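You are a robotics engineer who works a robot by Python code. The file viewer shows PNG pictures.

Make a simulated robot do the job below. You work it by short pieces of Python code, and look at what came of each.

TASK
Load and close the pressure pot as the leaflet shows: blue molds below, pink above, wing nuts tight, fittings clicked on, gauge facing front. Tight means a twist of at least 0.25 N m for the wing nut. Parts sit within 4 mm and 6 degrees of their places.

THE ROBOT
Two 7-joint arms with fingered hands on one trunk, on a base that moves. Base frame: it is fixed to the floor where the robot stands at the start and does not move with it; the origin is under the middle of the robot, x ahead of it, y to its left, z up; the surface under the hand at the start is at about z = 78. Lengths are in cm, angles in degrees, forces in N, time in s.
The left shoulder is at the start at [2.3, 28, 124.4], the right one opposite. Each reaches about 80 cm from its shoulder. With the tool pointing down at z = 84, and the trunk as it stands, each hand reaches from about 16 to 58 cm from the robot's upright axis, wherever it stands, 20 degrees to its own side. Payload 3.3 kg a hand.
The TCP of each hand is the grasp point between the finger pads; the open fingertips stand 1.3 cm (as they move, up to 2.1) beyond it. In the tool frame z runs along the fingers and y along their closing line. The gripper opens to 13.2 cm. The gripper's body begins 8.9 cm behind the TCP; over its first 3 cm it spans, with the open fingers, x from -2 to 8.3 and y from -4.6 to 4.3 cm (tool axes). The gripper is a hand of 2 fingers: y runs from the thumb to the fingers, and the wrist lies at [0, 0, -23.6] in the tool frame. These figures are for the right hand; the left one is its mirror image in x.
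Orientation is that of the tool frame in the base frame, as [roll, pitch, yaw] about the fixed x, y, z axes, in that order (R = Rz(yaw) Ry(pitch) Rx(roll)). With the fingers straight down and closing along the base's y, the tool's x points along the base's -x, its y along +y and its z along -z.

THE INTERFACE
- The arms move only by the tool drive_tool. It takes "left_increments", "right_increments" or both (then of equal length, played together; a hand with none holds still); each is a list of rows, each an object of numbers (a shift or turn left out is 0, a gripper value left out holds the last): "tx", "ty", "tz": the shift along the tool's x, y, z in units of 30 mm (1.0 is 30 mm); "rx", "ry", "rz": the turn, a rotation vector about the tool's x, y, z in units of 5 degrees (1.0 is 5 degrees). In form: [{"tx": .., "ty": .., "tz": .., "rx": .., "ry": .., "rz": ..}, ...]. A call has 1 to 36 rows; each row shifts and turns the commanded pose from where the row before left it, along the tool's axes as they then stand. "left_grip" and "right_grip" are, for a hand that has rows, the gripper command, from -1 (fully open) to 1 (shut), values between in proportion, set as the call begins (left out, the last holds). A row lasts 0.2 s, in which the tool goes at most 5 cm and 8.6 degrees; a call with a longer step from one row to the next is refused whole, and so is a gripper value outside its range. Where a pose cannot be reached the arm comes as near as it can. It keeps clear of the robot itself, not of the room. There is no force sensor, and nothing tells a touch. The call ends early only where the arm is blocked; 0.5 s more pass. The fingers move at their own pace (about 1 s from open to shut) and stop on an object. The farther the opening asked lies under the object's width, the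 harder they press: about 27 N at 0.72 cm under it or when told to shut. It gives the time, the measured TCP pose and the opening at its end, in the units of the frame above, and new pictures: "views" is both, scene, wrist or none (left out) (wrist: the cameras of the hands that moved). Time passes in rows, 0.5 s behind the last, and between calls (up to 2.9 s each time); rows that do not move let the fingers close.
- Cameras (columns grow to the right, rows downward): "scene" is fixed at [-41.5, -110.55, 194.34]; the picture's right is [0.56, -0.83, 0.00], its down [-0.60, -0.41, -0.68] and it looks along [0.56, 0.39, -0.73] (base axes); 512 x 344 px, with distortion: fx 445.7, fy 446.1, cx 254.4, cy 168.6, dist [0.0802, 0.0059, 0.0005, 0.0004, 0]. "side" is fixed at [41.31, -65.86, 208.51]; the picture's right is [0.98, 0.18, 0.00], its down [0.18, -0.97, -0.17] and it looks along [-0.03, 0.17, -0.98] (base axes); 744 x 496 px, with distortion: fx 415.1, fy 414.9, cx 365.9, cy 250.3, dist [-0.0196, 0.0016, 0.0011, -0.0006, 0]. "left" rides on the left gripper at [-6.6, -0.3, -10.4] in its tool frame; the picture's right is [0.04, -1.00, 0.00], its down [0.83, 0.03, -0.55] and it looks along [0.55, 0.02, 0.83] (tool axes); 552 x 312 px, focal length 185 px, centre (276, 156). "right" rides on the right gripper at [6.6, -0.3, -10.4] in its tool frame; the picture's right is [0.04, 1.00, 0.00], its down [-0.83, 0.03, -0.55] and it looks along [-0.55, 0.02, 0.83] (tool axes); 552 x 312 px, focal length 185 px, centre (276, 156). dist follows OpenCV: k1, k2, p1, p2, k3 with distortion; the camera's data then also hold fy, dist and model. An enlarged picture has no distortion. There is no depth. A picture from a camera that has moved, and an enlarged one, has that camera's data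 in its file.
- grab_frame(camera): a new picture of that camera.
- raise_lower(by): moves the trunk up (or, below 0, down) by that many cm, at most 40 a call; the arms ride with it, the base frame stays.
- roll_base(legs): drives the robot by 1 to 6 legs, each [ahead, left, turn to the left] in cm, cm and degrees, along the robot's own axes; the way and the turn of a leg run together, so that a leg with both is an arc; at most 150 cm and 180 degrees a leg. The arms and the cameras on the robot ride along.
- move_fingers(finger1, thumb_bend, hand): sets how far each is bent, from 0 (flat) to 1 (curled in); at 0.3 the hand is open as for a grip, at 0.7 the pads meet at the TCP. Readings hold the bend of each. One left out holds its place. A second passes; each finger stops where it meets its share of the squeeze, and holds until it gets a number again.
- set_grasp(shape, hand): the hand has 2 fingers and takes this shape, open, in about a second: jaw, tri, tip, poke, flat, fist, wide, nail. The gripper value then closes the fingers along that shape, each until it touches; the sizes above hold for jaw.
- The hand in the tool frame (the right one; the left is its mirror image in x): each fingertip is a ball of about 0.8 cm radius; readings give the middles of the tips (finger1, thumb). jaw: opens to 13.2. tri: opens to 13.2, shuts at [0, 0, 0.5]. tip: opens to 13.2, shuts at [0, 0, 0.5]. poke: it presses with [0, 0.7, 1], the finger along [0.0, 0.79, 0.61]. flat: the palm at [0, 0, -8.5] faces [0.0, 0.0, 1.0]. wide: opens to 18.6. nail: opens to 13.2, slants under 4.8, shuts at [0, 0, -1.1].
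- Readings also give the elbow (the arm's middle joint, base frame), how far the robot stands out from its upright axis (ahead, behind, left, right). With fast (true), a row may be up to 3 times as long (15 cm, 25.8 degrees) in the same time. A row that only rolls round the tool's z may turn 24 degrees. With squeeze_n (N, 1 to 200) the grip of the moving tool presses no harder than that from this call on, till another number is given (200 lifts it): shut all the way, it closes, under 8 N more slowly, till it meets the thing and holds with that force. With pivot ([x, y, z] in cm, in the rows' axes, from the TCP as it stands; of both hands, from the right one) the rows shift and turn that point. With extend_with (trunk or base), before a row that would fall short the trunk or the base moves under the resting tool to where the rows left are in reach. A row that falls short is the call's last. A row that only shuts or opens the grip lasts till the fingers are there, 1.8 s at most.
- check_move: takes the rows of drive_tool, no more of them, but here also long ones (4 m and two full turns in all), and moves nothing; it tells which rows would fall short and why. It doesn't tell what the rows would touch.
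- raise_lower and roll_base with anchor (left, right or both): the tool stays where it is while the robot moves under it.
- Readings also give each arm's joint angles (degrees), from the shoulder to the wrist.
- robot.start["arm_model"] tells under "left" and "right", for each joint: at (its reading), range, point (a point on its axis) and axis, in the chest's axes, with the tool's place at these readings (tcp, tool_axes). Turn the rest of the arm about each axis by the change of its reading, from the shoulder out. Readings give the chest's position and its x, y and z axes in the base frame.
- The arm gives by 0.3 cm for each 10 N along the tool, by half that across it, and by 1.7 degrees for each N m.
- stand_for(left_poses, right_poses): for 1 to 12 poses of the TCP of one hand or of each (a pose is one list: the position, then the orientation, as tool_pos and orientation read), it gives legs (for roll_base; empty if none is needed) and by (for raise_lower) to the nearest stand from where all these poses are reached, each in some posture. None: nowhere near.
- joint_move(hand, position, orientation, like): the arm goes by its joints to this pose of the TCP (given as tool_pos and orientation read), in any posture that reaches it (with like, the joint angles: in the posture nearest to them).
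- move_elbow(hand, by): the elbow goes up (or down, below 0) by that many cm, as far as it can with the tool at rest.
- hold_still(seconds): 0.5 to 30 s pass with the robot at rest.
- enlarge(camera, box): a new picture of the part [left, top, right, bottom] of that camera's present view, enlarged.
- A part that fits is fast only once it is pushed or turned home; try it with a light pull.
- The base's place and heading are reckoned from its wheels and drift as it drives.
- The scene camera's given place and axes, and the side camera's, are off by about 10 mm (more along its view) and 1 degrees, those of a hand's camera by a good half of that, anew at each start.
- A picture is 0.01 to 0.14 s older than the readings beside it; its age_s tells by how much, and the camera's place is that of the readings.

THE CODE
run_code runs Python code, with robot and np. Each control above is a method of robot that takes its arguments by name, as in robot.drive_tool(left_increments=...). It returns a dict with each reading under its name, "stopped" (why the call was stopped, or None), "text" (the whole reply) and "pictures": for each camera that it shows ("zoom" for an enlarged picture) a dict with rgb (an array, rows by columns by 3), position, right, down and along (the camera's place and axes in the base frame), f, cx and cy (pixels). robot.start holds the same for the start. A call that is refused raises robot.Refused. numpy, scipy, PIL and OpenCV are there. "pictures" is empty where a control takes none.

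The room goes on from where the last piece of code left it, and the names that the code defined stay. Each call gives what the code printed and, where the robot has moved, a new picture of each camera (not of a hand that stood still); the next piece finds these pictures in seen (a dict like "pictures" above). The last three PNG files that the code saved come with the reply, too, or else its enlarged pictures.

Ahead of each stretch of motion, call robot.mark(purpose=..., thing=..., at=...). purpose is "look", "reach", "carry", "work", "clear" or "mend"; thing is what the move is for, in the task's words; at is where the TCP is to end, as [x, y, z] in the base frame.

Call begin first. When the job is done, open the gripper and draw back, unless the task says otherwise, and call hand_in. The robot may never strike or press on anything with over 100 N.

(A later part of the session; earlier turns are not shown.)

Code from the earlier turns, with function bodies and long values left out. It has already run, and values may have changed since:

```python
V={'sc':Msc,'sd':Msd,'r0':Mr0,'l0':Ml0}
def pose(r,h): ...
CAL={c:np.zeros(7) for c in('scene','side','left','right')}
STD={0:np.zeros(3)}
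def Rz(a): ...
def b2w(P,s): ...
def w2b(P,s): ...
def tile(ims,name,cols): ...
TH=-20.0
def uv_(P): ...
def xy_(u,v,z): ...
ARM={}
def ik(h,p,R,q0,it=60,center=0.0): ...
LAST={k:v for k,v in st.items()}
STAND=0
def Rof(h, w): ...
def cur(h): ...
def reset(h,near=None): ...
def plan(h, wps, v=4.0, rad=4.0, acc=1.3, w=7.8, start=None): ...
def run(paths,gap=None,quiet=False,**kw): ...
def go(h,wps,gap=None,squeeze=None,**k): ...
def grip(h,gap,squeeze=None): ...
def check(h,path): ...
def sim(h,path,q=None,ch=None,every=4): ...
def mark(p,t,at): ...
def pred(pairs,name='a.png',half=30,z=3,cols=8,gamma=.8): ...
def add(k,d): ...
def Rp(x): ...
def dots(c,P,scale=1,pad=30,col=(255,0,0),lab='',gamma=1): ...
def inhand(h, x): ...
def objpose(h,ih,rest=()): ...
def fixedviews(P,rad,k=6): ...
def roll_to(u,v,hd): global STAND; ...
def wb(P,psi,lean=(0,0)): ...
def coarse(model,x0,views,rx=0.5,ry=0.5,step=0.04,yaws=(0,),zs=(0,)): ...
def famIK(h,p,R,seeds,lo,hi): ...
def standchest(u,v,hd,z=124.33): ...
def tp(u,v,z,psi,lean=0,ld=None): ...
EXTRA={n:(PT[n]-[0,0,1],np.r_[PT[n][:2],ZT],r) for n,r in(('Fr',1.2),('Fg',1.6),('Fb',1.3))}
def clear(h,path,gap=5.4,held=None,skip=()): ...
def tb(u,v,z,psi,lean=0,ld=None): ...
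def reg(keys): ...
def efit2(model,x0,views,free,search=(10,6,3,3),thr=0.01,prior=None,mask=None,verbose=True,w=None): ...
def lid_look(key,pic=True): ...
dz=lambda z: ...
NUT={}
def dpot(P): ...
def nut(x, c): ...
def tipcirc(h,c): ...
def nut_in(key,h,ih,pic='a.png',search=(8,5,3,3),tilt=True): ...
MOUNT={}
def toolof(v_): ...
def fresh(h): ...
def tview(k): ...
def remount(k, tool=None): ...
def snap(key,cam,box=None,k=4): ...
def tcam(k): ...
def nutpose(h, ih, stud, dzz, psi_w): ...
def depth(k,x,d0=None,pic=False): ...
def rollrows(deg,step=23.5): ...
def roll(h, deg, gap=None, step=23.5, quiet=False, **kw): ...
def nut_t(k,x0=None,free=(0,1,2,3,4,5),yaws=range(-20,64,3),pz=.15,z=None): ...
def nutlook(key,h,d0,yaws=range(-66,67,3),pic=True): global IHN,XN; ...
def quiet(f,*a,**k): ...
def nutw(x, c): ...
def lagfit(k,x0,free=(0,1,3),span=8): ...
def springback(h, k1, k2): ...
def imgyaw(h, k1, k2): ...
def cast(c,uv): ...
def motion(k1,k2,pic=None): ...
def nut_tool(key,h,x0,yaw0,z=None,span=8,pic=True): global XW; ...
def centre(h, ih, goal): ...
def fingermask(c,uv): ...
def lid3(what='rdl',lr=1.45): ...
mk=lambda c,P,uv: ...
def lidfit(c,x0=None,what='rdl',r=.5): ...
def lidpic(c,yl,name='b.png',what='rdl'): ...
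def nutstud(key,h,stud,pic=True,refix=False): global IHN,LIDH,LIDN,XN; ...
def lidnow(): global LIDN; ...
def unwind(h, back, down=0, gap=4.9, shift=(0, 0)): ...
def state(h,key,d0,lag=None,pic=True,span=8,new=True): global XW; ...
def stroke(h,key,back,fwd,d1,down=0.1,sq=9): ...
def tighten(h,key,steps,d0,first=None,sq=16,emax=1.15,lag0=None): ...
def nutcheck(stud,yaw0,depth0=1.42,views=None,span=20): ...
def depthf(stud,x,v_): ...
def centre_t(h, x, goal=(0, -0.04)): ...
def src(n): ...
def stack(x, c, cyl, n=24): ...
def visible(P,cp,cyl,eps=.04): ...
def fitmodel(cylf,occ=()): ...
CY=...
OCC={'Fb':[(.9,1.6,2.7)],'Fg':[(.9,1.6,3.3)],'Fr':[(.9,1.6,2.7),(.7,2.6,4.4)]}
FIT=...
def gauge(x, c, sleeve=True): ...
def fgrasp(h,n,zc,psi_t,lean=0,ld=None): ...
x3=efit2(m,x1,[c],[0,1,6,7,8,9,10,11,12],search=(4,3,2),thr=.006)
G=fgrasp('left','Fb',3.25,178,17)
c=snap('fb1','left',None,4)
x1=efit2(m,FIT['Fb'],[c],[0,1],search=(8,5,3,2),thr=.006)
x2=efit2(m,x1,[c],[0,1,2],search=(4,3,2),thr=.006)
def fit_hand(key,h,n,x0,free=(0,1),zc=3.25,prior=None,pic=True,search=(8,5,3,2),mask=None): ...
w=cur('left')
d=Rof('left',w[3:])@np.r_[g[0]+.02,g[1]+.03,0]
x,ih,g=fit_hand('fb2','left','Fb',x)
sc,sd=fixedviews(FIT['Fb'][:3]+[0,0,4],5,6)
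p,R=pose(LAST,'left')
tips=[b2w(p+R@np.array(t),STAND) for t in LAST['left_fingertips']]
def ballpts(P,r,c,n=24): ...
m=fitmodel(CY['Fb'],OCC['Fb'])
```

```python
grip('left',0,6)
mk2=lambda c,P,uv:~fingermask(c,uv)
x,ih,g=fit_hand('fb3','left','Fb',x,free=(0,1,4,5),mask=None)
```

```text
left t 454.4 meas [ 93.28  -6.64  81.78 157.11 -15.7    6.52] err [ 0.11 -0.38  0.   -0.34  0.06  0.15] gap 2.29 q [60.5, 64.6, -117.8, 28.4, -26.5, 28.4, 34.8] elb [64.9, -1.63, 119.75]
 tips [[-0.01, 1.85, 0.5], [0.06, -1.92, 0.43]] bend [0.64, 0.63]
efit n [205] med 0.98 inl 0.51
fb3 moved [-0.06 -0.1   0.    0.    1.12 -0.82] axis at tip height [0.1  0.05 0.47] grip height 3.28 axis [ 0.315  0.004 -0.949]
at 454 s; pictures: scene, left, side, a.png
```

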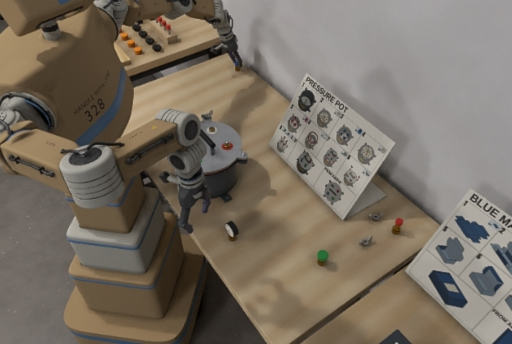

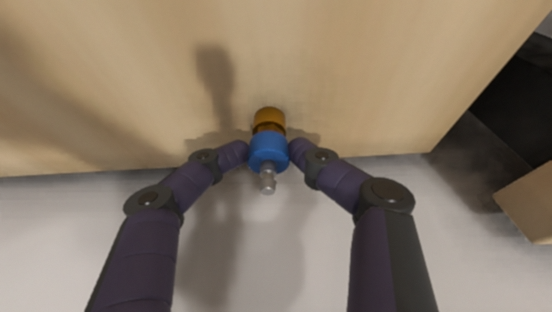

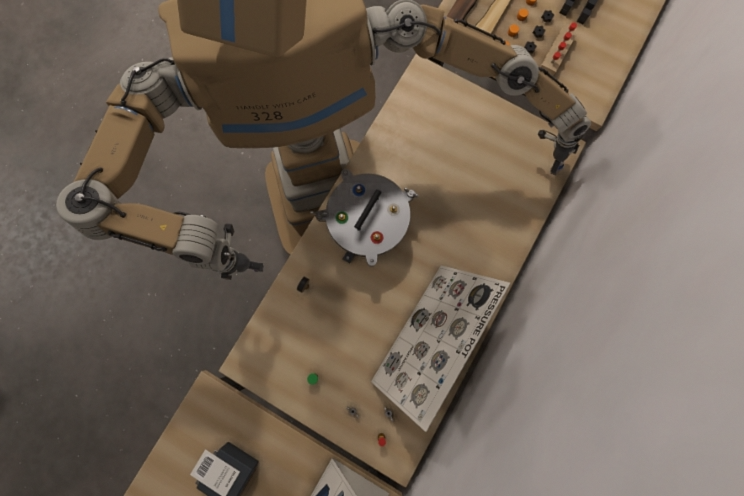

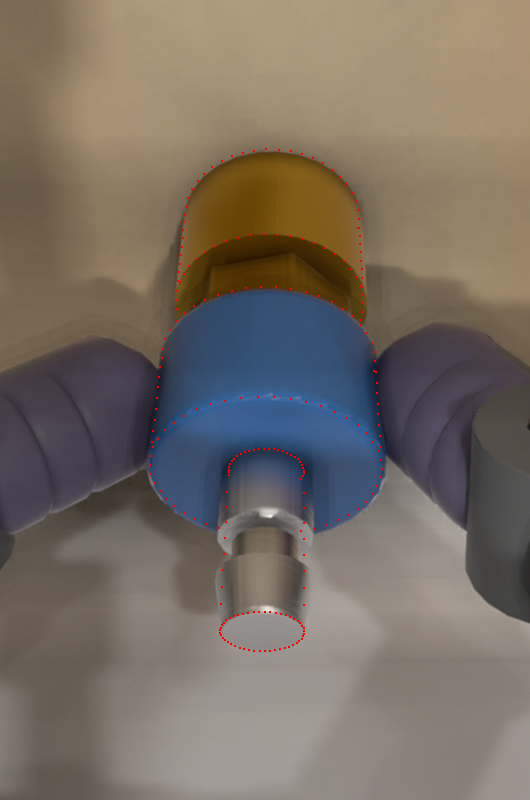

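```python
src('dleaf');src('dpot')
qR=np.array(LAST['right_joint angles']);qL=np.array(LAST['left_joint angles'])
def reach(h,ch,w,seeds):
    cp,cR=ch;lo=np.array([-66,-23,-147,12,-84,-115,-720.]);hi=np.array([170,147,147,142,84,115,720.])
    q=famIK(h,cR.T@(w[:3]-cp),cR.T@Rof(h,w[3:]),seeds,lo,hi);return q
seedsR=[qR,np.array([106,36,-119,127,-66,0,0.]),np.array([70,60,-115,37,-36,22,0.]),np.array([110,10,-110,90,-75,20,0.])]
tasks={'N3':tp(34.48,-46.85,79.5,-45),'N4':tp(24.98,-51.72,79.5,0),'SBR':tp(7.9,-11.35,97,0),'SFL':tp(-11.72,7.32,96.5,0),'SFLhi':tp(-11.72,7.32,99,0),'Fr':tp(36.1,-53.9,82,-90),'Fg':tp(9.8,-49.2,82,0),'Fw':tp(-7.1,-26.8,83.5,90),'Kw':tp(5.76,4.77,103,90),'Kg':tp(-5.84,-4.87,101,0),'Kr':tp(5.76,-4.87,101,0)}
for st in [(-31.5,-14.2,44),(-31.5,-18,41),(-31.8,-23,38),(-31.5,-18,35),(-31.5,-20,45)]:
    ch=standchest(*st,z=128.1);print(st,'shoulder',uv_(ch[0]+ch[1]@[1.56,-27.8,0]).round(1))
    for n,w in tasks.items():
        q=reach('right',ch,w,seedsR);print('   ',n,None if q is None else q.round(0))
    for ps in(0,45,90,135,180):
        q=reach('left',ch,tp(-5.84,4.77,100,ps,17),seedsR);print('    Kb',ps,None if q is None else q.round(0))
```

```text
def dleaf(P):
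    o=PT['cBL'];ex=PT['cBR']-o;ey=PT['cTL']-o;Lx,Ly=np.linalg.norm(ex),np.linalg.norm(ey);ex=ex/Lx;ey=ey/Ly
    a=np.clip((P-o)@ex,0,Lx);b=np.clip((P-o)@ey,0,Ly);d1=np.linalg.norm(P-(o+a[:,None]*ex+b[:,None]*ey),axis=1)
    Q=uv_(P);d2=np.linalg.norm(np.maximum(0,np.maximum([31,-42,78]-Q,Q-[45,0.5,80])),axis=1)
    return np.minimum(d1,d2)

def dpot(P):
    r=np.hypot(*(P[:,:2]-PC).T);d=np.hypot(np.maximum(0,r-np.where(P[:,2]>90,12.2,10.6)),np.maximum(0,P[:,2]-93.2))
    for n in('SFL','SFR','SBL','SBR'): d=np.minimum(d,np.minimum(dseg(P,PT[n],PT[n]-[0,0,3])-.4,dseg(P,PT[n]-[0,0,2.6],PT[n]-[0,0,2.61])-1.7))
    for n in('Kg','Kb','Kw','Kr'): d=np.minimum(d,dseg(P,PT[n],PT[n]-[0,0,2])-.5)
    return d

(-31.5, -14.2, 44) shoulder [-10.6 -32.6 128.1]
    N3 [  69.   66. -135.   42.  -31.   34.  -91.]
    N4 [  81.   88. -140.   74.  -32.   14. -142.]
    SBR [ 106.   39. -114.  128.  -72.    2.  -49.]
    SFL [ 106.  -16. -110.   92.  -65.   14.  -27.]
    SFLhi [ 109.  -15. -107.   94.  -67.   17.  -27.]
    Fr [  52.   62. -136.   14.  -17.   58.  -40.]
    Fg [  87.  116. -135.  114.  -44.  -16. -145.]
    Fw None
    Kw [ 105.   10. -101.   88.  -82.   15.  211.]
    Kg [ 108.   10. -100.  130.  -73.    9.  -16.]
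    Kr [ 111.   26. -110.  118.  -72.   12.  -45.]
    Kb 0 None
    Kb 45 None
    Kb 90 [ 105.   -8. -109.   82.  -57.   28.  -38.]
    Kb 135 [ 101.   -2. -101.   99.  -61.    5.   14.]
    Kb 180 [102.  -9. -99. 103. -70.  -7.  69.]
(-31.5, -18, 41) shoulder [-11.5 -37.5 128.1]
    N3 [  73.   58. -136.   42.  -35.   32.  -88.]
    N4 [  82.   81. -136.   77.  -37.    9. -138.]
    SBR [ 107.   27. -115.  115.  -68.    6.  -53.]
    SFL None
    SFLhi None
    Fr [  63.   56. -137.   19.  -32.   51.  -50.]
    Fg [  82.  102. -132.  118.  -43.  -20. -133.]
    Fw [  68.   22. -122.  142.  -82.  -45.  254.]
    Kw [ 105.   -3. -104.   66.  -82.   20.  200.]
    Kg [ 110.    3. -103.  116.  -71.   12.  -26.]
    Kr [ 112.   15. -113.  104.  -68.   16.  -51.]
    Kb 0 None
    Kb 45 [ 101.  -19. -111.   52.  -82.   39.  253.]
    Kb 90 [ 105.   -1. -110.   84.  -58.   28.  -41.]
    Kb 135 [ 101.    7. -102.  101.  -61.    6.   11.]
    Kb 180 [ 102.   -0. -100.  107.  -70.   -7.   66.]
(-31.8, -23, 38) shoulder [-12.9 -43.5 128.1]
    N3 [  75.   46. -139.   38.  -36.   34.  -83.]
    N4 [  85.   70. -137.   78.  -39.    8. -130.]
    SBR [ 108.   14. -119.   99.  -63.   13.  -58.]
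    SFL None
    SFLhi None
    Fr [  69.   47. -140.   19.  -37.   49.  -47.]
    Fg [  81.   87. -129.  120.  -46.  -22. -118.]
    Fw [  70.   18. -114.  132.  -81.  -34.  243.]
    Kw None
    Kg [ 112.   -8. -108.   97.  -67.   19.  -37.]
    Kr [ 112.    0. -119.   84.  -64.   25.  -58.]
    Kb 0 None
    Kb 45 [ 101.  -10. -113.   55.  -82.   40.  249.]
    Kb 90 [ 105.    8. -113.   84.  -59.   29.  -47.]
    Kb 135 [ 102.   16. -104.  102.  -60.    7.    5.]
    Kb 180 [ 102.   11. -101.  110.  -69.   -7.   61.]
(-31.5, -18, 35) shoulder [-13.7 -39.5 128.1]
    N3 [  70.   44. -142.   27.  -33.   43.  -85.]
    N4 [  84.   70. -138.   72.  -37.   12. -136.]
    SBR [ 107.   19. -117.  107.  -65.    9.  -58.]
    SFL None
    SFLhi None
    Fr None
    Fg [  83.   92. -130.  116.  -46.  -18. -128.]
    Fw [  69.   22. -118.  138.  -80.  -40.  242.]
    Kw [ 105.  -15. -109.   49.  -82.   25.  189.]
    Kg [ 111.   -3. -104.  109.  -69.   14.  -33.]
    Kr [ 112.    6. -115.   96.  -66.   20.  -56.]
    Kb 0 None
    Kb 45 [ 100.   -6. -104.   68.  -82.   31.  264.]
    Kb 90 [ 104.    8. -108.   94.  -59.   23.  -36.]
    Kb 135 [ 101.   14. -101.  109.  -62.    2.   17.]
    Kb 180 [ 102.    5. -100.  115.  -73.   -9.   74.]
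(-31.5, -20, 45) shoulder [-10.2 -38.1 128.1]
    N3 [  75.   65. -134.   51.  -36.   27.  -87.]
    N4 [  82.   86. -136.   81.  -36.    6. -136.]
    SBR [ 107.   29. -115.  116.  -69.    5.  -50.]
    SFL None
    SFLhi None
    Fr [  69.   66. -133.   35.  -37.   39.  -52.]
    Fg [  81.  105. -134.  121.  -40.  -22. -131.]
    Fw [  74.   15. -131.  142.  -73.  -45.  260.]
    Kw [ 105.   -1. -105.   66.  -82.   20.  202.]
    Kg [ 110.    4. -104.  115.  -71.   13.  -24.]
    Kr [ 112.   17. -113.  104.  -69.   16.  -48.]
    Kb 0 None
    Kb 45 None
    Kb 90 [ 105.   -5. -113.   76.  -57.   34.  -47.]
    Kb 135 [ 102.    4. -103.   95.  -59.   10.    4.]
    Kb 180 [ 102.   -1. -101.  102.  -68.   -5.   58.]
at 454 s; pictures: none, as the robot has not moved
```

```python
def margin(h,q):
    if q is None: return -99
    m=ARM[h];return min((q-m['lo'])[:6].min(),(m['hi']-q)[:6].min())
def bestq(h,ch,w,seeds):
    cp,cR=ch;best=None
    for s_ in seeds:
        m=ARM[h];L0,H0=m['lo'].copy(),m['hi'].copy();m['lo'][6]=-720;m['hi'][6]=720
        try: q,e=ik(h,cR.T@(w[:3]-cp),cR.T@Rof(h,w[3:]),s_,it=50,center=.08)
        finally: m['lo'],m['hi']=L0,H0
        if e<.1 and (best is None or margin(h,q)>margin(h,best)): best=q
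    return best
for st,z in [((-31.5,-14.2,44),128.1),((-31.5,-14.2,44),131.5),((-32.5,-14.5,44),128.1),((-31.5,-16,46),128.1),((-31.5,-13,40),128.1),((-31.5,-12,37),128.1)]:
    ch=standchest(*st,z=z);print(st,z,'shoulder',uv_(ch[0]+ch[1]@[1.56,-27.8,0]).round(1))
    T={'SFL':tp(-11.72,7.32,96.5,0),'N3':tp(34.48,-46.85,79.5,-45),'Fr8':tp(36.1,-53.9,82,150,8)}
    for ln,ld in[(0,90),(15,90),(25,90),(15,0),(25,0),(20,-90)]:
        T['Fw%d/%d'%(ln,ld)]=tp(-7.1,-26.8,84.5,90,ln,ld);T['Kw%d/%d'%(ln,ld)]=tp(5.76,4.77,102.5,90,ln,ld)
    for n,w in T.items():
        q=bestq('right',ch,w,seedsR[1:]);print('   ',n,None if q is None else (q[:6].round(0),round(margin('right',q))))
```

```text
(-31.5, -14.2, 44) 128.1 shoulder [-10.6 -32.6 128.1]
    SFL (array([ 104.,  -15., -109.,   92.,  -67.,   13.]), 8)
    N3 (array([  59.,   64., -112.,   33.,  -46.,   31.]), 31)
    Fr8 (array([  57.,   74., -108.,   39.,  -42.,   23.]), 37)
    Fw0/90 None
    Kw0/90 (array([ 115.,    8., -118.,   92.,  -65.,   24.]), 19)
    Fw15/90 (array([  76.,   12., -133.,  141.,  -72.,  -29.]), 3)
    Kw15/90 (array([ 114.,  -12., -131.,   66.,  -72.,   46.]), 11)
    Fw25/90 (array([  77.,    9., -130.,  132.,  -72.,  -13.]), 12)
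    Kw25/90 None
    Fw15/0 (array([  61.,   58., -111.,  142.,  -61.,  -33.]), 2)
    Kw15/0 (array([ 111.,   13., -118.,   82.,  -63.,   36.]), 21)
    Fw25/0 (array([  55.,   66., -102.,  135.,  -59.,  -16.]), 9)
    Kw25/0 (array([ 108.,   13., -120.,   73.,  -61.,   48.]), 23)
    Fw20/-90 None
    Kw20/-90 (array([ 109.,   27., -108.,  116.,  -59.,   -2.]), 25)
(-31.5, -14.2, 44) 131.5 shoulder [-10.7 -32.7 131.5]
    SFL (array([  97.,  -16., -110.,   88.,  -68.,    8.]), 7)
    N3 (array([  51.,   56., -123.,   21.,  -31.,   43.]), 19)
    Fr8 (array([  49.,   66., -111.,   27.,  -33.,   31.]), 25)
    Fw0/90 (array([  62.,   29., -131.,  141.,  -73.,  -58.]), 3)
    Kw0/90 (array([ 109.,    7., -118.,   91.,  -64.,   19.]), 20)
    Fw15/90 (array([  69.,   16., -131.,  133.,  -73.,  -32.]), 11)
    Kw15/90 (array([ 107.,  -12., -130.,   63.,  -73.,   41.]), 11)
    Fw25/90 (array([  71.,   10., -131.,  124.,  -72.,  -16.]), 12)
    Kw25/90 None
    Fw15/0 (array([ 45.,  59., -99., 134., -61., -35.]), 10)
    Kw15/0 (array([ 105.,   12., -118.,   80.,  -62.,   32.]), 22)
    Fw25/0 (array([  48.,   63., -100.,  127.,  -55.,  -17.]), 17)
    Kw25/0 (array([ 102.,   13., -120.,   71.,  -60.,   44.]), 24)
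    Fw20/-90 (array([   4.,   71., -102.,  138.,   33.,  -48.]), 6)
    Kw20/-90 (array([ 103.,   27., -109.,  114.,  -58.,   -7.]), 26)
(-32.5, -14.5, 44) 128.1 shoulder [-11.6 -32.9 128.1]
    SFL (array([ 104.,  -14., -109.,   91.,  -67.,   13.]), 9)
    N3 (array([  59.,   60., -119.,   25.,  -43.,   38.]), 23)
    Fr8 (array([  58.,   70., -110.,   32.,  -42.,   27.]), 30)
    Fw0/90 None
    Kw0/90 (array([ 115.,    8., -118.,   90.,  -65.,   24.]), 19)
    Fw15/90 (array([  77.,   15., -132.,  140.,  -72.,  -28.]), 4)
    Kw15/90 (array([ 113.,  -13., -133.,   63.,  -73.,   48.]), 10)
    Fw25/90 (array([  78.,   11., -130.,  131.,  -72.,  -12.]), 12)
    Kw25/90 None
    Fw15/0 (array([  61.,   60., -110.,  141.,  -62.,  -30.]), 3)
    Kw15/0 (array([ 110.,   12., -119.,   79.,  -63.,   38.]), 21)
    Fw25/0 (array([  56.,   66., -101.,  133.,  -59.,  -14.]), 11)
    Kw25/0 (array([ 108.,   12., -122.,   70.,  -61.,   50.]), 23)
    Fw20/-90 None
    Kw20/-90 (array([ 109.,   28., -109.,  113.,  -59.,   -1.]), 25)
(-31.5, -16, 46) 128.1 shoulder [ -9.9 -33.7 128.1]
    SFL (array([ 104.,  -16., -109.,   88.,  -67.,   14.]), 7)
    N3 (array([  59.,   69., -109.,   41.,  -46.,   26.]), 38)
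    Fr8 (array([  57.,   78., -107.,   47.,  -41.,   19.]), 40)
    Fw0/90 None
    Kw0/90 (array([ 115.,    7., -118.,   90.,  -65.,   24.]), 19)
    Fw15/90 (array([  77.,   11., -131.,  140.,  -72.,  -27.]), 4)
    Kw15/90 (array([ 113.,  -13., -134.,   62.,  -72.,   49.]), 10)
    Fw25/90 (array([  78.,    9., -129.,  131.,  -72.,  -11.]), 12)
    Kw25/90 None
    Fw15/0 (array([  61.,   56., -112.,  142.,  -61.,  -33.]), 2)
    Kw15/0 (array([ 110.,   12., -118.,   80.,  -63.,   37.]), 21)
    Fw25/0 (array([  55.,   64., -102.,  135.,  -58.,  -17.]), 9)
    Kw25/0 (array([ 107.,   13., -121.,   71.,  -61.,   48.]), 23)
    Fw20/-90 None
    Kw20/-90 (array([ 109.,   27., -109.,  114.,  -59.,   -2.]), 25)
(-31.5, -13, 40) 128.1 shoulder [-11.9 -32.8 128.1]
    SFL (array([ 104.,  -18., -108.,   91.,  -67.,   13.]), 5)
    N3 (array([  61.,   54., -125.,   22.,  -41.,   42.]), 20)
    Fr8 (array([  60.,   64., -113.,   25.,  -44.,   30.]), 23)
    Fw0/90 None
    Kw0/90 (array([ 115.,    4., -118.,   90.,  -64.,   25.]), 20)
    Fw15/90 (array([  77.,   12., -132.,  140.,  -73.,  -28.]), 4)
    Kw15/90 (array([ 114.,  -16., -133.,   63.,  -72.,   49.]), 7)
    Fw25/90 (array([  78.,    8., -131.,  131.,  -73.,  -12.]), 11)
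    Kw25/90 None
    Fw15/0 (array([  62.,   57., -111.,  141.,  -63.,  -30.]), 3)
    Kw15/0 (array([ 111.,    8., -119.,   79.,  -62.,   39.]), 22)
    Fw25/0 (array([  61.,   63., -106.,  133.,  -59.,  -13.]), 11)
    Kw25/0 (array([ 108.,    8., -122.,   69.,  -60.,   51.]), 24)
    Fw20/-90 None
    Kw20/-90 (array([ 109.,   24., -108.,  113.,  -58.,   -1.]), 26)
(-31.5, -12, 37) 128.1 shoulder [-13.  -32.8 128.1]
    SFL (array([ 105.,  -19., -108.,   91.,  -67.,   13.]), 4)
    N3 (array([  62.,   49., -139.,   17.,  -29.,   50.]), 8)
    Fr8 (array([  62.,   57., -128.,   18.,  -35.,   41.]), 16)
    Fw0/90 None
    Kw0/90 (array([ 115.,    2., -117.,   88.,  -64.,   25.]), 20)
    Fw15/90 (array([  78.,   13., -132.,  140.,  -73.,  -27.]), 4)
    Kw15/90 (array([ 114.,  -19., -134.,   61.,  -71.,   50.]), 4)
    Fw25/90 (array([  79.,    8., -131.,  131.,  -73.,  -12.]), 11)
    Kw25/90 None
    Fw15/0 (array([  64.,   57., -110.,  140.,  -64.,  -27.]), 4)
    Kw15/0 (array([ 111.,    5., -119.,   76.,  -62.,   40.]), 22)
    Fw25/0 (array([  63.,   61., -107.,  131.,  -61.,  -11.]), 13)
    Kw25/0 (array([ 108.,    4., -124.,   67.,  -59.,   53.]), 23)
    Fw20/-90 None
    Kw20/-90 (array([ 109.,   22., -108.,  112.,  -57.,   -0.]), 27)
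at 454 s; pictures: none, as the robot has not moved
```

```python
P=xy_(-25,10,75)
sc,sd=fixedviews(P,32,4)
edge=np.array([xy_(-16.3,v,78.08) for v in np.arange(-30,45,2.)])
b=b2w(np.r_[LAST['robot x, y, heading'][:2],0],STAND)
ax=np.array([b+[0,0,z] for z in np.arange(0,110,5.)])
tile([dots(v_,np.vstack([edge,ax]),900,pad=200,gamma=.7) for v_ in(sc,sd)],'a.png',2)
print(uv_(b))
print(LAST['text'][:1500])
```

```text
[-31.43575479  14.13390737   0.        ]
time_s: 454.4
left_tool_pos: [93.28, -6.64, 81.78]
left_orientation: [-179.9, -17.0, -22.9]
left_finger_gap: 2.29
left_shape: jaw
left_bend: [0.64, 0.63]
left_fingertips: [[-0.01, 1.85, 0.5], [0.06, -1.92, 0.43]]
left_joint angles: [60.5, 64.6, -117.8, 28.4, -26.5, 28.4, 34.8]
left_elbow: [64.9, -1.63, 119.75]
right_tool_pos: [6.07, -58.27, 102.2]
right_orientation: [179.8, -0.1, 97.4]
right_finger_gap: 5.36
right_shape: jaw
right_bend: [0.54, 0.53]
right_fingertips: [[0.02, 3.43, 0.48], [-0.09, -3.52, 0.4]]
right_joint angles: [105.5, 31.3, -102.2, 99.9, -83.2, 11.7, 86.0]
right_elbow: [-14.45, -54.26, 134.35]
left joints allow a turn about the tool's z of: [230.0, -150.0]
trunk travel left (down, up): [-56.3, 19.8]
robot x, y, heading: [10.62, -11.74, -64.5]
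stands out: [44.5, 29.0, 81.5, 47.1]
chest position: [10.99, -12.22, 128.18]
chest axes: [[0.43, -0.9028, -0.0122], [0.9028, 0.43, -0.0017], [0.0068, -0.0102, 0.9999]]
at 454 s; pictures: a.png
```

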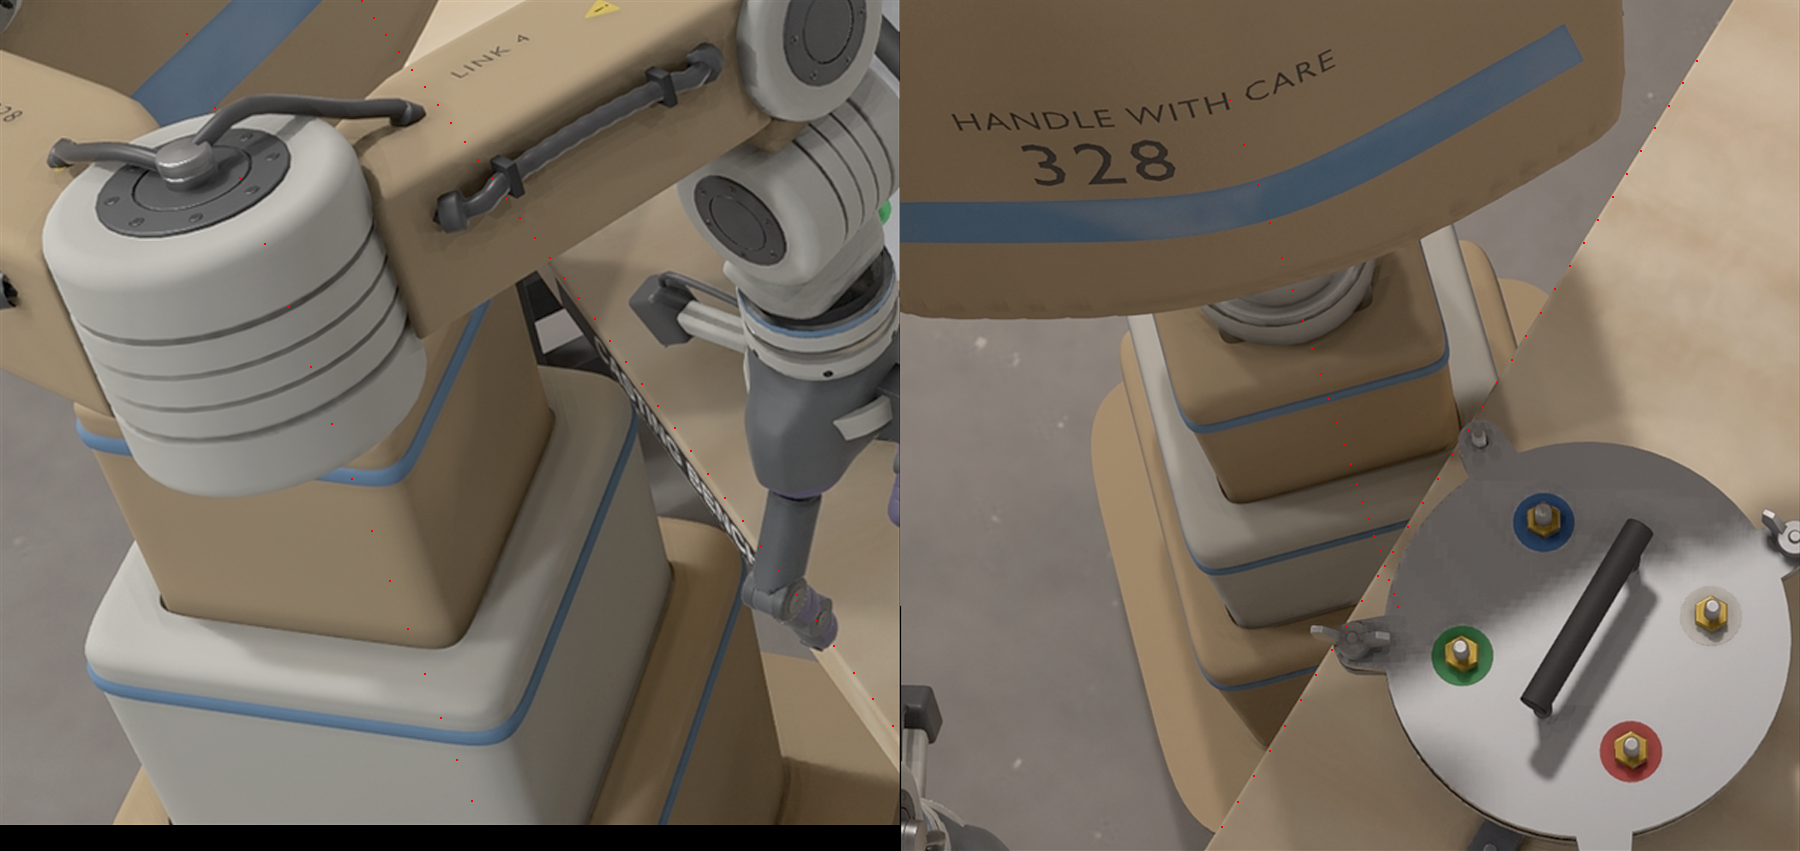

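```python
XFB=x.copy();IHB=ih
c0=cur('left');heldB=np.array([np.r_[IHB[0]+IHB[1]@[0,0,z],r] for z,r in[(1.0,1.3),(3.3,1.4),(5.6,.5)]])
wps=[(c0+dz(3.5)+np.r_[Rz(TH)[:2,:2]@[-.4,0],0,0,0,0],2.0),tb(35,39,90,160,13),tb(27,22,98,115,10),tb(19,6,103.5,75,14),tb(12,-3.5,104.5,47,17)]
pa=plan('left',wps,v=4.0);q=sim('left',pa,every=3);print(len(pa))
r=check('left',pa);clear('left',pa[2:],2.3,held=heldB,skip=('Fb',))
```

```text
0 [ 93.1  -6.2  82.7 157.5 -15.8   6.4] [  64.   67. -118.   33.  -29.   25.   33.] 0.0 elbow [ 65.  -1. 121.]
3 [ 87.1  -9.   87.7 148.4 -12.8   7.4] [  86.   83. -117.   67.  -47.    5.   22.] 0.01 elbow [ 66.   5. 126.]
6 [ 78.4 -14.9  91.9 128.7  -7.8   8.7] [  95.   86. -111.   91.  -63.   -4.   17.] 0.0 elbow [ 65.   7. 127.]
9 [ 71.6 -21.5  95.9 106.1  -3.2   9.5] [ 101.   79. -107.  101.  -73.   -2.   12.] 0.0 elbow [ 66.   3. 129.]
12 [ 64.5 -28.2  99.5  83.5   1.6  10.4] [ 104.   67. -104.  106.  -76.    4.    7.] 0.0 elbow [ 66.  -3. 131.]
15 [ 57.1 -35.1 102.6  60.9   6.6  11.2] [ 106.   53. -102.  104.  -75.   10.   -3.] 0.0 elbow [ 65.  -9. 133.]
18 [ 49.4 -40.7 104.1  38.6  12.1   9.3] [ 105.   38. -101.   96.  -73.   16.  -17.] 0.0 elbow [ 62. -16. 134.]
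21 [ 45.1 -43.5 104.5  26.5  15.1   7.7] [ 105.   30. -101.   89.  -71.   21.  -26.] 0.01 elbow [ 59. -20. 134.]
22
check 22 every row is in reach
left fingertips at the last pose, as now bent (base frame): [[44.0, -41.9, 104.0], [45.7, -45.3, 104.0]]
clear {'bench': (4.0, 18, [42.0, 46.0, 86.0])}
at 454 s; pictures: scene, side
```

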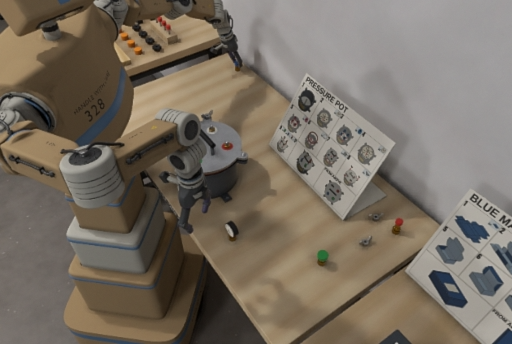

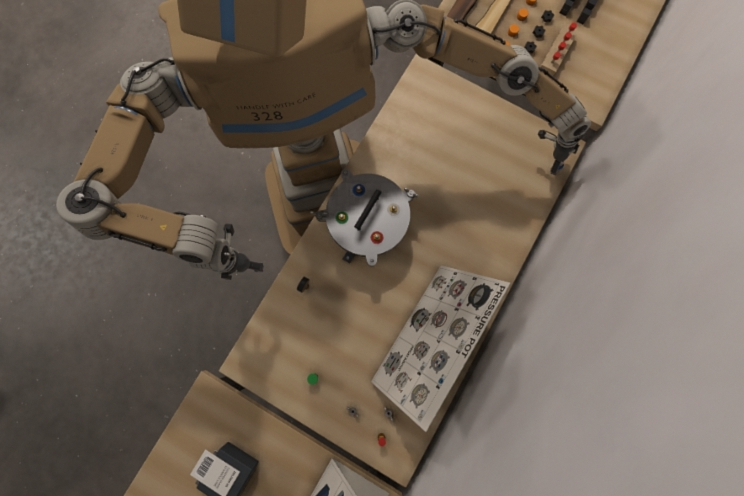

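```python
mark('carry','blue fitting',pa[-1])
run({'left':pa})
x=objpose('left',IHB,FIT['Fb'][6:])
XFB,IHB2,g=fit_hand('fb4','left','Fb',x,free=(0,1,2,4,5),prior={2:.1})
EXTRA.pop('Fb',None)
```

```text
left t 460.0 meas [ 45.03 -43.43 104.39  26.42  15.36   7.74] err [-0.08  0.06 -0.11 -0.04  0.21  0.02] gap 2.25 q [108.6, 31.0, -106.4, 92.6, -66.0, 22.4, -23.4] elb [58.99, -19.23, 135.36]
efit n [199] med 0.69 inl 0.67
fb4 moved [-0.02 -0.06  0.08  0.    0.87  0.62] axis at tip height [0.08 0.01 0.47] grip height 3.19 axis [ 0.297  0.007 -0.955]
at 460 s; pictures: scene, left, side, a.png
```

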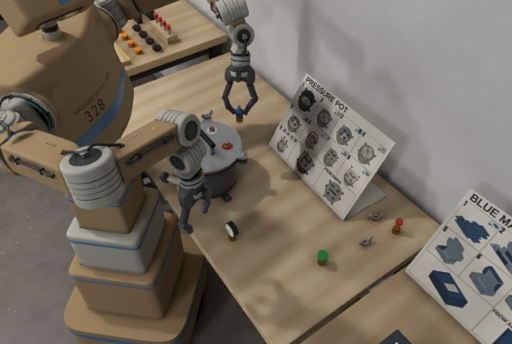

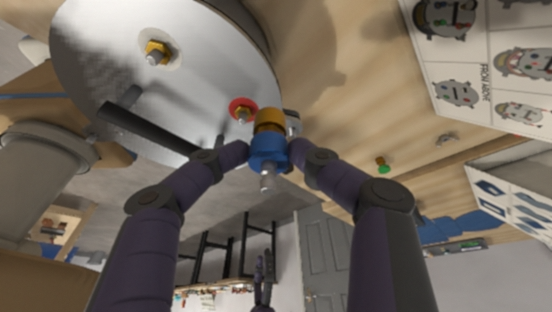

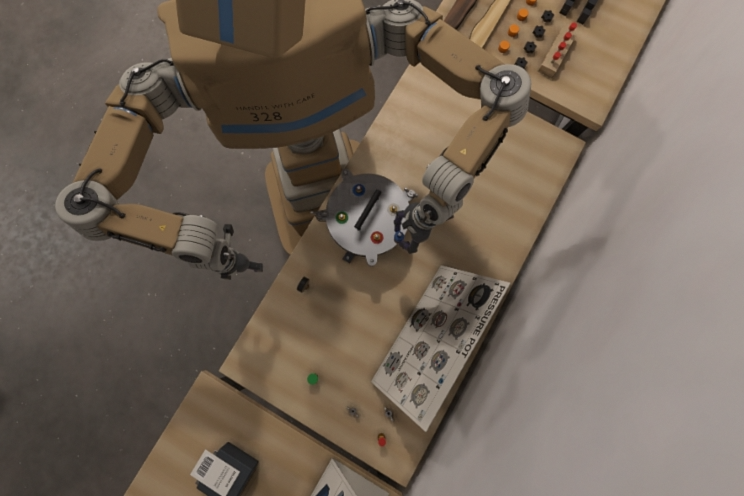

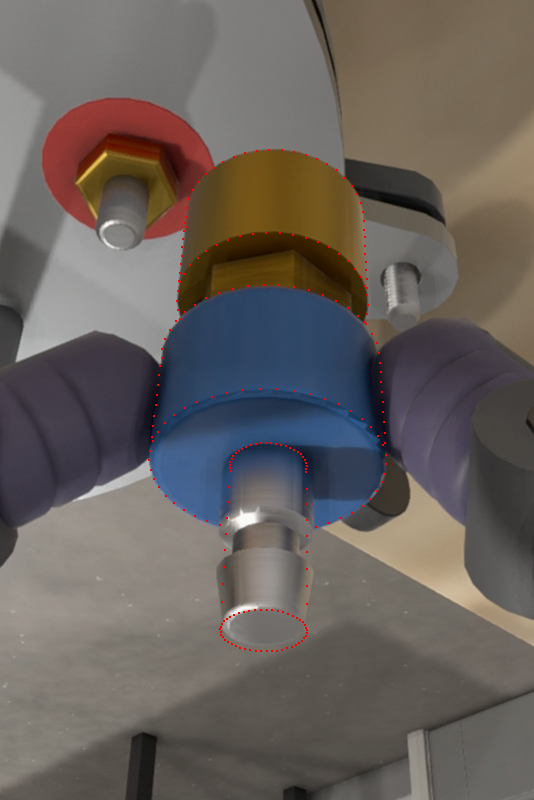

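```python
x0,y0,h0=LAST['robot x, y, heading'];Pg=w2b(xy_(-31.9,-14.4,0),STAND);Hg=44.5+TH-STD[STAND][2];th=np.radians(Hg-h0)
d=(Rz(-h0)@(Pg-[x0,y0,0]))[:2];Vm=lambda t:np.array([[np.sin(t),-(1-np.cos(t))],[1-np.cos(t),np.sin(t)]])/t
al=np.linalg.solve(Vm(th),d)
for h in('left','right'):
    w=cur(h);l=Rz(-h0)@(w[:3]-[x0,y0,0]);pa=[]
    for s in np.linspace(.01,1,25):
        b=np.r_[np.array([x0,y0])+Rz(h0)[:2,:2]@(Vm(th*s)@(al*s)),0];a=np.degrees(th*s)
        pa.append(np.r_[b+Rz(h0+a)@l,w[3]+a,Rz(a)[:2,:2]@w[4:]])
    pa=np.array(pa);print(h,uv_(b2w(pa[::6,:3],STAND)).round(0).tolist());clear(h,pa,5.4 if h=='right' else 2.3,held=heldB if h=='left' else None)
mark('reach','wing nut',pa[-1])
r=roll_to(-31.9,-14.4,44.5)
print(r['text'][:600])
```

```text
left [[12.0, -3.0, 104.0], [11.0, 8.0, 104.0], [6.0, 18.0, 104.0], [-3.0, 25.0, 104.0], [-13.0, 29.0, 104.0]]
clear {'nutBL': (3.6, 18, [10.0, 11.0, 104.0])}
right [[-19.0, -31.0, 102.0], [-7.0, -30.0, 102.0], [3.0, -24.0, 102.0], [10.0, -15.0, 102.0], [14.0, -4.0, 102.0]]
clear {}
leg [-0.66, -31.58, 88.46] goal [  0.17 -38.3    0.  ] 23.959169243358467
None [-0.03, -38.09, 23.9] [-33.2 -14.2   0. ]
left t 464.0 meas [ 32.71  -4.38 104.45 114.92  -7.29  15.47] err [0. 0. 0. 0. 0. 0.] gap 2.25 q [108.6, 30.9, -106.4, 92.4, -66.1, 22.5, -23.4] elb [8.83, 10.24, 135.83]
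right t 464.0 meas [ 46.25 -43.83 102.15 185.9   -0.18  -0.22] err [0. 0. 0. 0. 0. 0.] gap 5.36 q [105.7, 31.2, -102.3, 100.2, -83.2, 11.8, 86.4] elb [41.95, -63.88, 134.47]
time_s: 464.0
left_tool_pos: [32.71, -4.38, 104.45]
left_orientation: [-179.9, -17.1, -65.1]
left_finger_gap: 2.25
left_shape: jaw
left_bend: [0.64, 0.63]
left_fingertips: [[0.0, 1.84, 0.44], [0.06, -1.92, 0.43]]
left_joint angles: [108.6, 30.9, -106.4, 92.4, -66.1, 22.5, -23.4]
left_elbow: [8.83, 10.24, 135.83]
right_tool_pos: [46.25, -43.83, 102.15]
right_orientation: [179.8, 0.2, -174.1]
right_finger_gap: 5.36
right_shape: jaw
right_bend: [0.54, 0.53]
right_fingertips: [[0.02, 3.43, 0.48], [-0.09, -3.52, 0.4]]
right_joint angles: [105.7, 31.2, -102.3, 100.2, -83.2, 11.8, 86.4]
right_elbow:
at 464 s; pictures: scene, right, left, side
```

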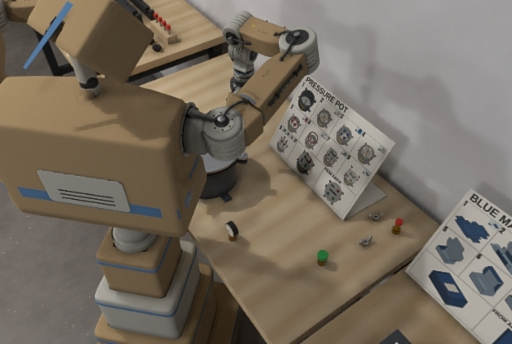

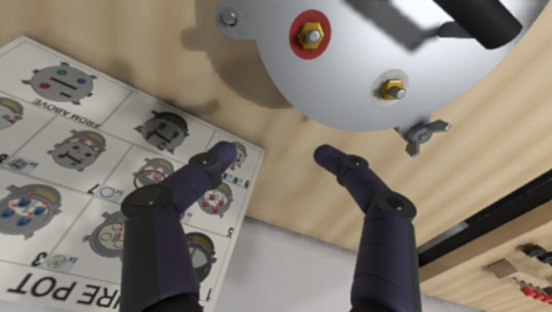

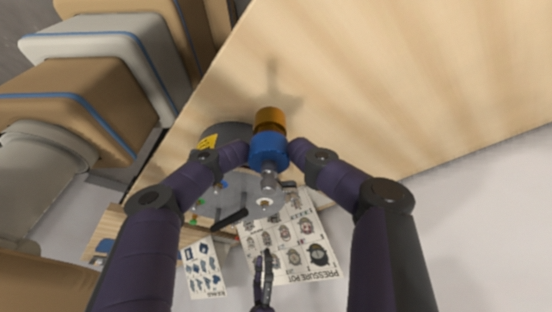

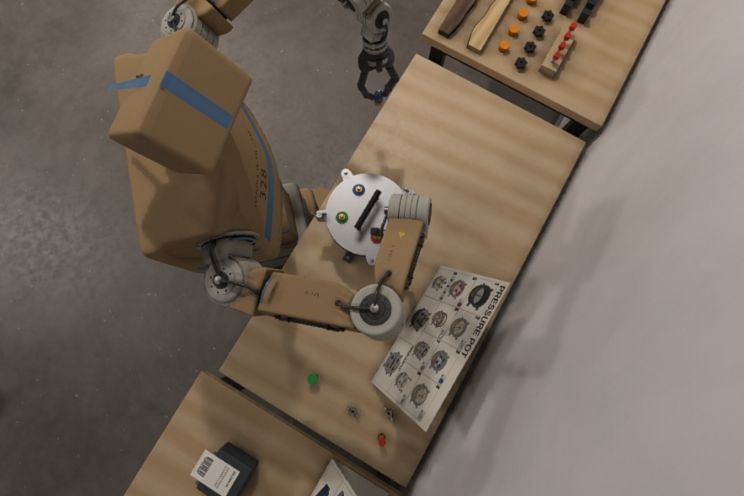

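```python
snap('r20','right',None,4);snap('l20','left',None,4)
print(V['r20']['rgb'].shape)
pred([('r20',['SBR','Kr','Kw','SBL','cBL','cBR','cTL']),('l20',['Kb','Kw','Kg','SFL','cBL','cTL','cTR'])],half=60,z=2,cols=7)
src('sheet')
```

```text
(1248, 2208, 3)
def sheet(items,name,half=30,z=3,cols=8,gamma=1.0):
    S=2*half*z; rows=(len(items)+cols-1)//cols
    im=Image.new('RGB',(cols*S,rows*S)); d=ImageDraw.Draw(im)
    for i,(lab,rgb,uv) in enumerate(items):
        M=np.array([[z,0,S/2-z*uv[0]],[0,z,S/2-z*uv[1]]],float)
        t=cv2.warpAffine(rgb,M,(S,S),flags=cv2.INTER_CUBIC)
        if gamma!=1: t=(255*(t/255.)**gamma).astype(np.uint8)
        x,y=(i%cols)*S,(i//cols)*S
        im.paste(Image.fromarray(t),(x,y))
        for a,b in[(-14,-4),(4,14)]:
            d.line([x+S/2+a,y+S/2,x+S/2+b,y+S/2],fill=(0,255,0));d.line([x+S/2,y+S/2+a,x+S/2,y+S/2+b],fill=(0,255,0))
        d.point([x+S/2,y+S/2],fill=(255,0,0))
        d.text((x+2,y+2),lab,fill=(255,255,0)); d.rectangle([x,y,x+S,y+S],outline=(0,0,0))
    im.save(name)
at 464 s; pictures: a.png
```

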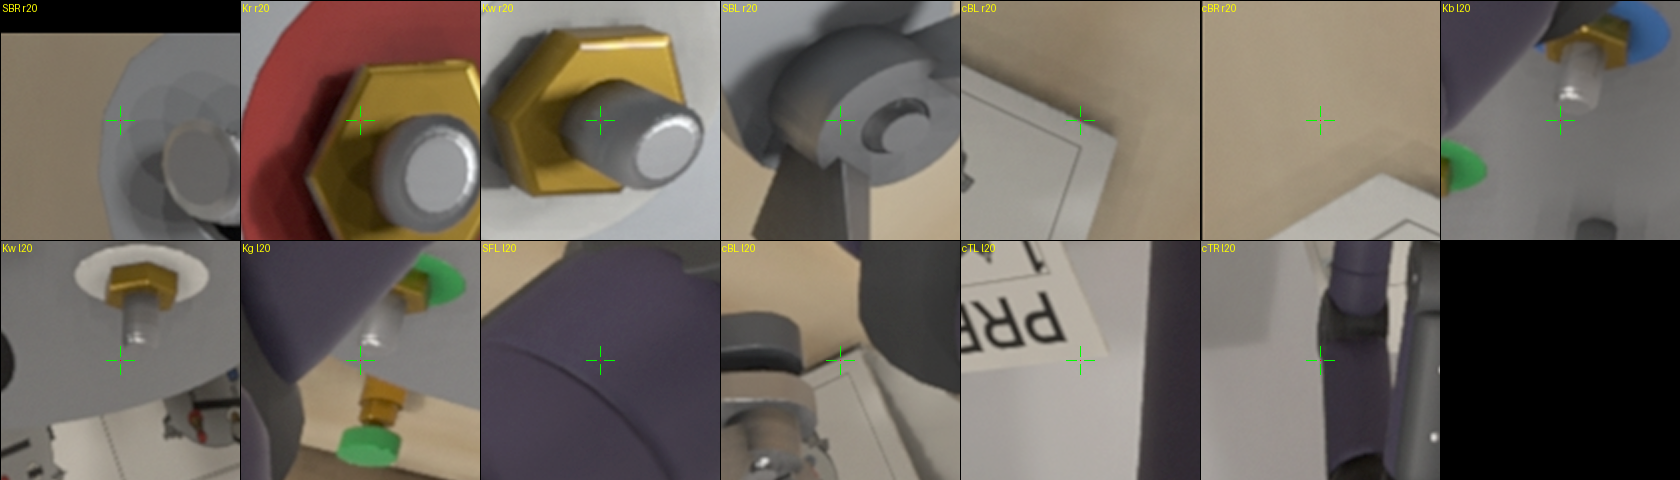

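```python
add('r20',{'SBR':(197-120,168-120),'Kr':(439-360,175-120),'Kw':(668-600,147-120),'SBL':(905-840,135-120),'cBL':(1117-1080,142-120),'cBR':(1382-1320,174-120)})
add('l20',{'Kb':(1577-1560,103-120),'Kw':(141-120,342-360),'Kg':(378-360,347-360),'cBL':(860-840,349-360),'cTL':(1108-1080,353-360)})
reg(['r20','l20'])
pred([('r20',['SBR','Kr','Kw','SBL','cBL','cBR','cTL']),('l20',['Kb','Kw','Kg','SFL','cBL','cTL','cTR'])],half=60,z=2,cols=7)
print(uv_(b2w(np.array(LAST['chest position'])+np.array(LAST['chest axes']).T@[1.56,-27.8,0],STAND)))
```

```text
stand [ 0.73 -0.91 -0.02] rms 1.23 {'r20': [-0.01, -0.03, 0.17, -0.09, 0.01, -0.1], 'l20': [-0.04, 0.03, -0.05, 0.08, 0.08, 0.04]} base at [-32.3 -14.8   0. ]
[-11.32350215 -33.06670581 128.098444  ]
at 464 s; pictures: a.png
```

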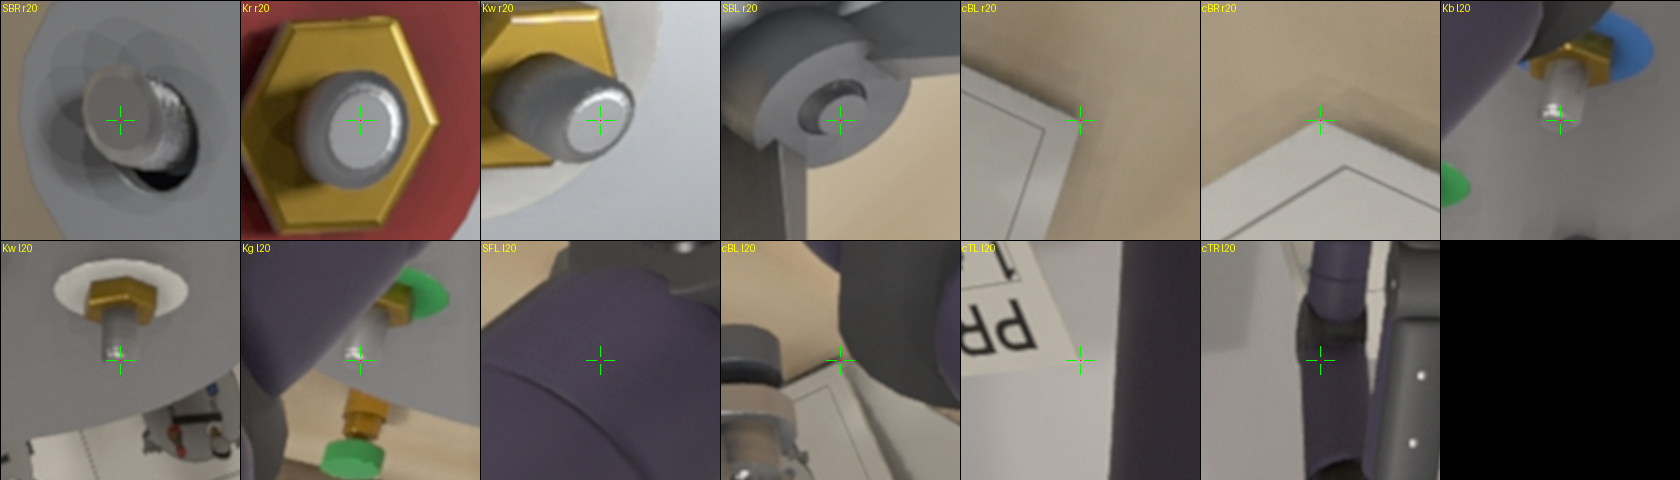

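```python
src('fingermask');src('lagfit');print(CAL,MOUNT)
c=snap('r21','right',[190,110,370,210],6);cl=snap('l21','left',[190,110,370,210],6)
tile([dots(c,tipcirc('right',c),900,pad=60,gamma=.7),dots(cl,tipcirc('left',cl),900,pad=60,gamma=.7)],'a.png',2)
EXTRA['N4']=(NUT['N4'][:3]+[0,0,1],NUT['N4'][:3]+[0,0,1.1],2.4);EXTRA['Fw']=(FIT['Fw'][:3]+[0,0,2],FIT['Fw'][:3]+[0,0,4.9],2.5)
for n in('Fr','Fg'): a,b,r_=EXTRA[n];a[:2]=FIT[n][:2];b[:2]=FIT[n][:2]
reset('right',-174.1)
G=wb(NUT['N3'][:3]+[0,0,1.38],-45+TH);H=G+dz(3.2)
c0=cur('right');print(c0,G)
wps=[tb(15,-25,101,-125),tb(21,-46,95,-85),tb(31.5,-49,88,-52),H+dz(1.5),H]
pa=plan('right',wps,v=4.5);full=np.vstack([pa,plan('right',[G],start=H)])
q=sim('right',full,every=3);print(len(pa));r=check('right',full);clear('right',pa,4.4);clear('right',full[len(pa):],3.4)
```

```text
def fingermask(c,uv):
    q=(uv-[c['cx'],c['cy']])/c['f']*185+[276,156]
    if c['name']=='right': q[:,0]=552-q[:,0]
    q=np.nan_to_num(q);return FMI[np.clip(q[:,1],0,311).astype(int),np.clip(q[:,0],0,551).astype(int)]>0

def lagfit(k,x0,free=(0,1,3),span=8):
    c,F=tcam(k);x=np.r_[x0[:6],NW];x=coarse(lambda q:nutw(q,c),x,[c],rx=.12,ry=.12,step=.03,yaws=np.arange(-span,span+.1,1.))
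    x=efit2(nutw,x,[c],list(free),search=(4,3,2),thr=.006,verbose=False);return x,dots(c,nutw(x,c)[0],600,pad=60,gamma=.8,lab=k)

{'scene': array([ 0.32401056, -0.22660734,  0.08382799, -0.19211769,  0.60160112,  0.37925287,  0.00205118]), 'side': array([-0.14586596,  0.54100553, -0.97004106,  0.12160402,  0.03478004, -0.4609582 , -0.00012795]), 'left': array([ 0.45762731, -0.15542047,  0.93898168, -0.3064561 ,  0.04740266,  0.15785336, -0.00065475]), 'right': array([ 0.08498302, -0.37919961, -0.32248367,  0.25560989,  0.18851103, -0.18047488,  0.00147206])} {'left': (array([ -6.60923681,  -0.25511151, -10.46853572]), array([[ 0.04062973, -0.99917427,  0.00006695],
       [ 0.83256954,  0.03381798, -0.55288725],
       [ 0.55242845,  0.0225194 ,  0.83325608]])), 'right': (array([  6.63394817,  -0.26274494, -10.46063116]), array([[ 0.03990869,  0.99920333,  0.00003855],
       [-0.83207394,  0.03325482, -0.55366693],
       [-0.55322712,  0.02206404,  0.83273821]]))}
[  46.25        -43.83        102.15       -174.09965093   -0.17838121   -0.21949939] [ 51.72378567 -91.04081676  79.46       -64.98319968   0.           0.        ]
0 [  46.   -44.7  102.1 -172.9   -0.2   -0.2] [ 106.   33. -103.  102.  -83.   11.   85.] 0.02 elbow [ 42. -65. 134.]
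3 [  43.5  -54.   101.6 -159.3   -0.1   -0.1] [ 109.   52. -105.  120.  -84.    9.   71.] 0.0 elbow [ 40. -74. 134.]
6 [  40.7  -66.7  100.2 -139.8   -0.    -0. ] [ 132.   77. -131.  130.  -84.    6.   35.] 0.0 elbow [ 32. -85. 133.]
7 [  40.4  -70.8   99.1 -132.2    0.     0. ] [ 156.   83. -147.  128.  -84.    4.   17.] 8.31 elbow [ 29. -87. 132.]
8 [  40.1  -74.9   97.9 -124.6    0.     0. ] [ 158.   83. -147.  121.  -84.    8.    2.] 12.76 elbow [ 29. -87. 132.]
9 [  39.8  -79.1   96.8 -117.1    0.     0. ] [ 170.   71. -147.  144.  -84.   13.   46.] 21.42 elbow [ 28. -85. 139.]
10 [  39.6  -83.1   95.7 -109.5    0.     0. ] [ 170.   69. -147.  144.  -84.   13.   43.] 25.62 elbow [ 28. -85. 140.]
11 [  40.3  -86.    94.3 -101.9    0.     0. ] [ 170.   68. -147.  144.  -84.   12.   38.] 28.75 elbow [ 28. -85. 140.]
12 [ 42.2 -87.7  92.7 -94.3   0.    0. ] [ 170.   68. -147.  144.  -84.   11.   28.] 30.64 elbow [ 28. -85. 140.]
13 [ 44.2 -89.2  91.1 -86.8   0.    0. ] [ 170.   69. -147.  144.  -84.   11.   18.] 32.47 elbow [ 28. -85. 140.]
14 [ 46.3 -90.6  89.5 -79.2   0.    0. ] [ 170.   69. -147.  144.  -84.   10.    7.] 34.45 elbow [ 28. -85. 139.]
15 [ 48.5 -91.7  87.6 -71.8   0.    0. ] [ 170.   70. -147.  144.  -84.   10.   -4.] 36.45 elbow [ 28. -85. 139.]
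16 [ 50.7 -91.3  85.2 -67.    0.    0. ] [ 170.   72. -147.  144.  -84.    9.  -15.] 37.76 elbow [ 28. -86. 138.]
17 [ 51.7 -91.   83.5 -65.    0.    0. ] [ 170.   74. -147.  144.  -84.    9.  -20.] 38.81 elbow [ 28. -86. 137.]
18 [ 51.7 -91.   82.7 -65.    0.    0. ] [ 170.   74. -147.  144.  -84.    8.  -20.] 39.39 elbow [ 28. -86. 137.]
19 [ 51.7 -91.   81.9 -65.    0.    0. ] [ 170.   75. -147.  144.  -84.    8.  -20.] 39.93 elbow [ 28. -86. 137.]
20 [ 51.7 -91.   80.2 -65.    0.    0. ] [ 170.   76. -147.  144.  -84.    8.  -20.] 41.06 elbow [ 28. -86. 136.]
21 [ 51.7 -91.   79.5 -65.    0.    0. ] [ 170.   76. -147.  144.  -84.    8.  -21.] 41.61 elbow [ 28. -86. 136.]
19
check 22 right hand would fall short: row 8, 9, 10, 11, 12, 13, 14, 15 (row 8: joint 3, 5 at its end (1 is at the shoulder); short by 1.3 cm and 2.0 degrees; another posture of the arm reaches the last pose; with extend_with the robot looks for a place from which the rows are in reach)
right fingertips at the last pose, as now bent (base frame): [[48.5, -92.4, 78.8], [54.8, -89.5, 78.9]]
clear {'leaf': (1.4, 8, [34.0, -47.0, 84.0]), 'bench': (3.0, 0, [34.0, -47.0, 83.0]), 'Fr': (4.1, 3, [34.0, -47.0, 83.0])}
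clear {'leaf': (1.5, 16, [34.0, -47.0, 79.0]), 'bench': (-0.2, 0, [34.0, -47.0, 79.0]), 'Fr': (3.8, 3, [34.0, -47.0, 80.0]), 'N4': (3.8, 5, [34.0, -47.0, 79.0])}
at 464 s; pictures: scene, side, a.png
```

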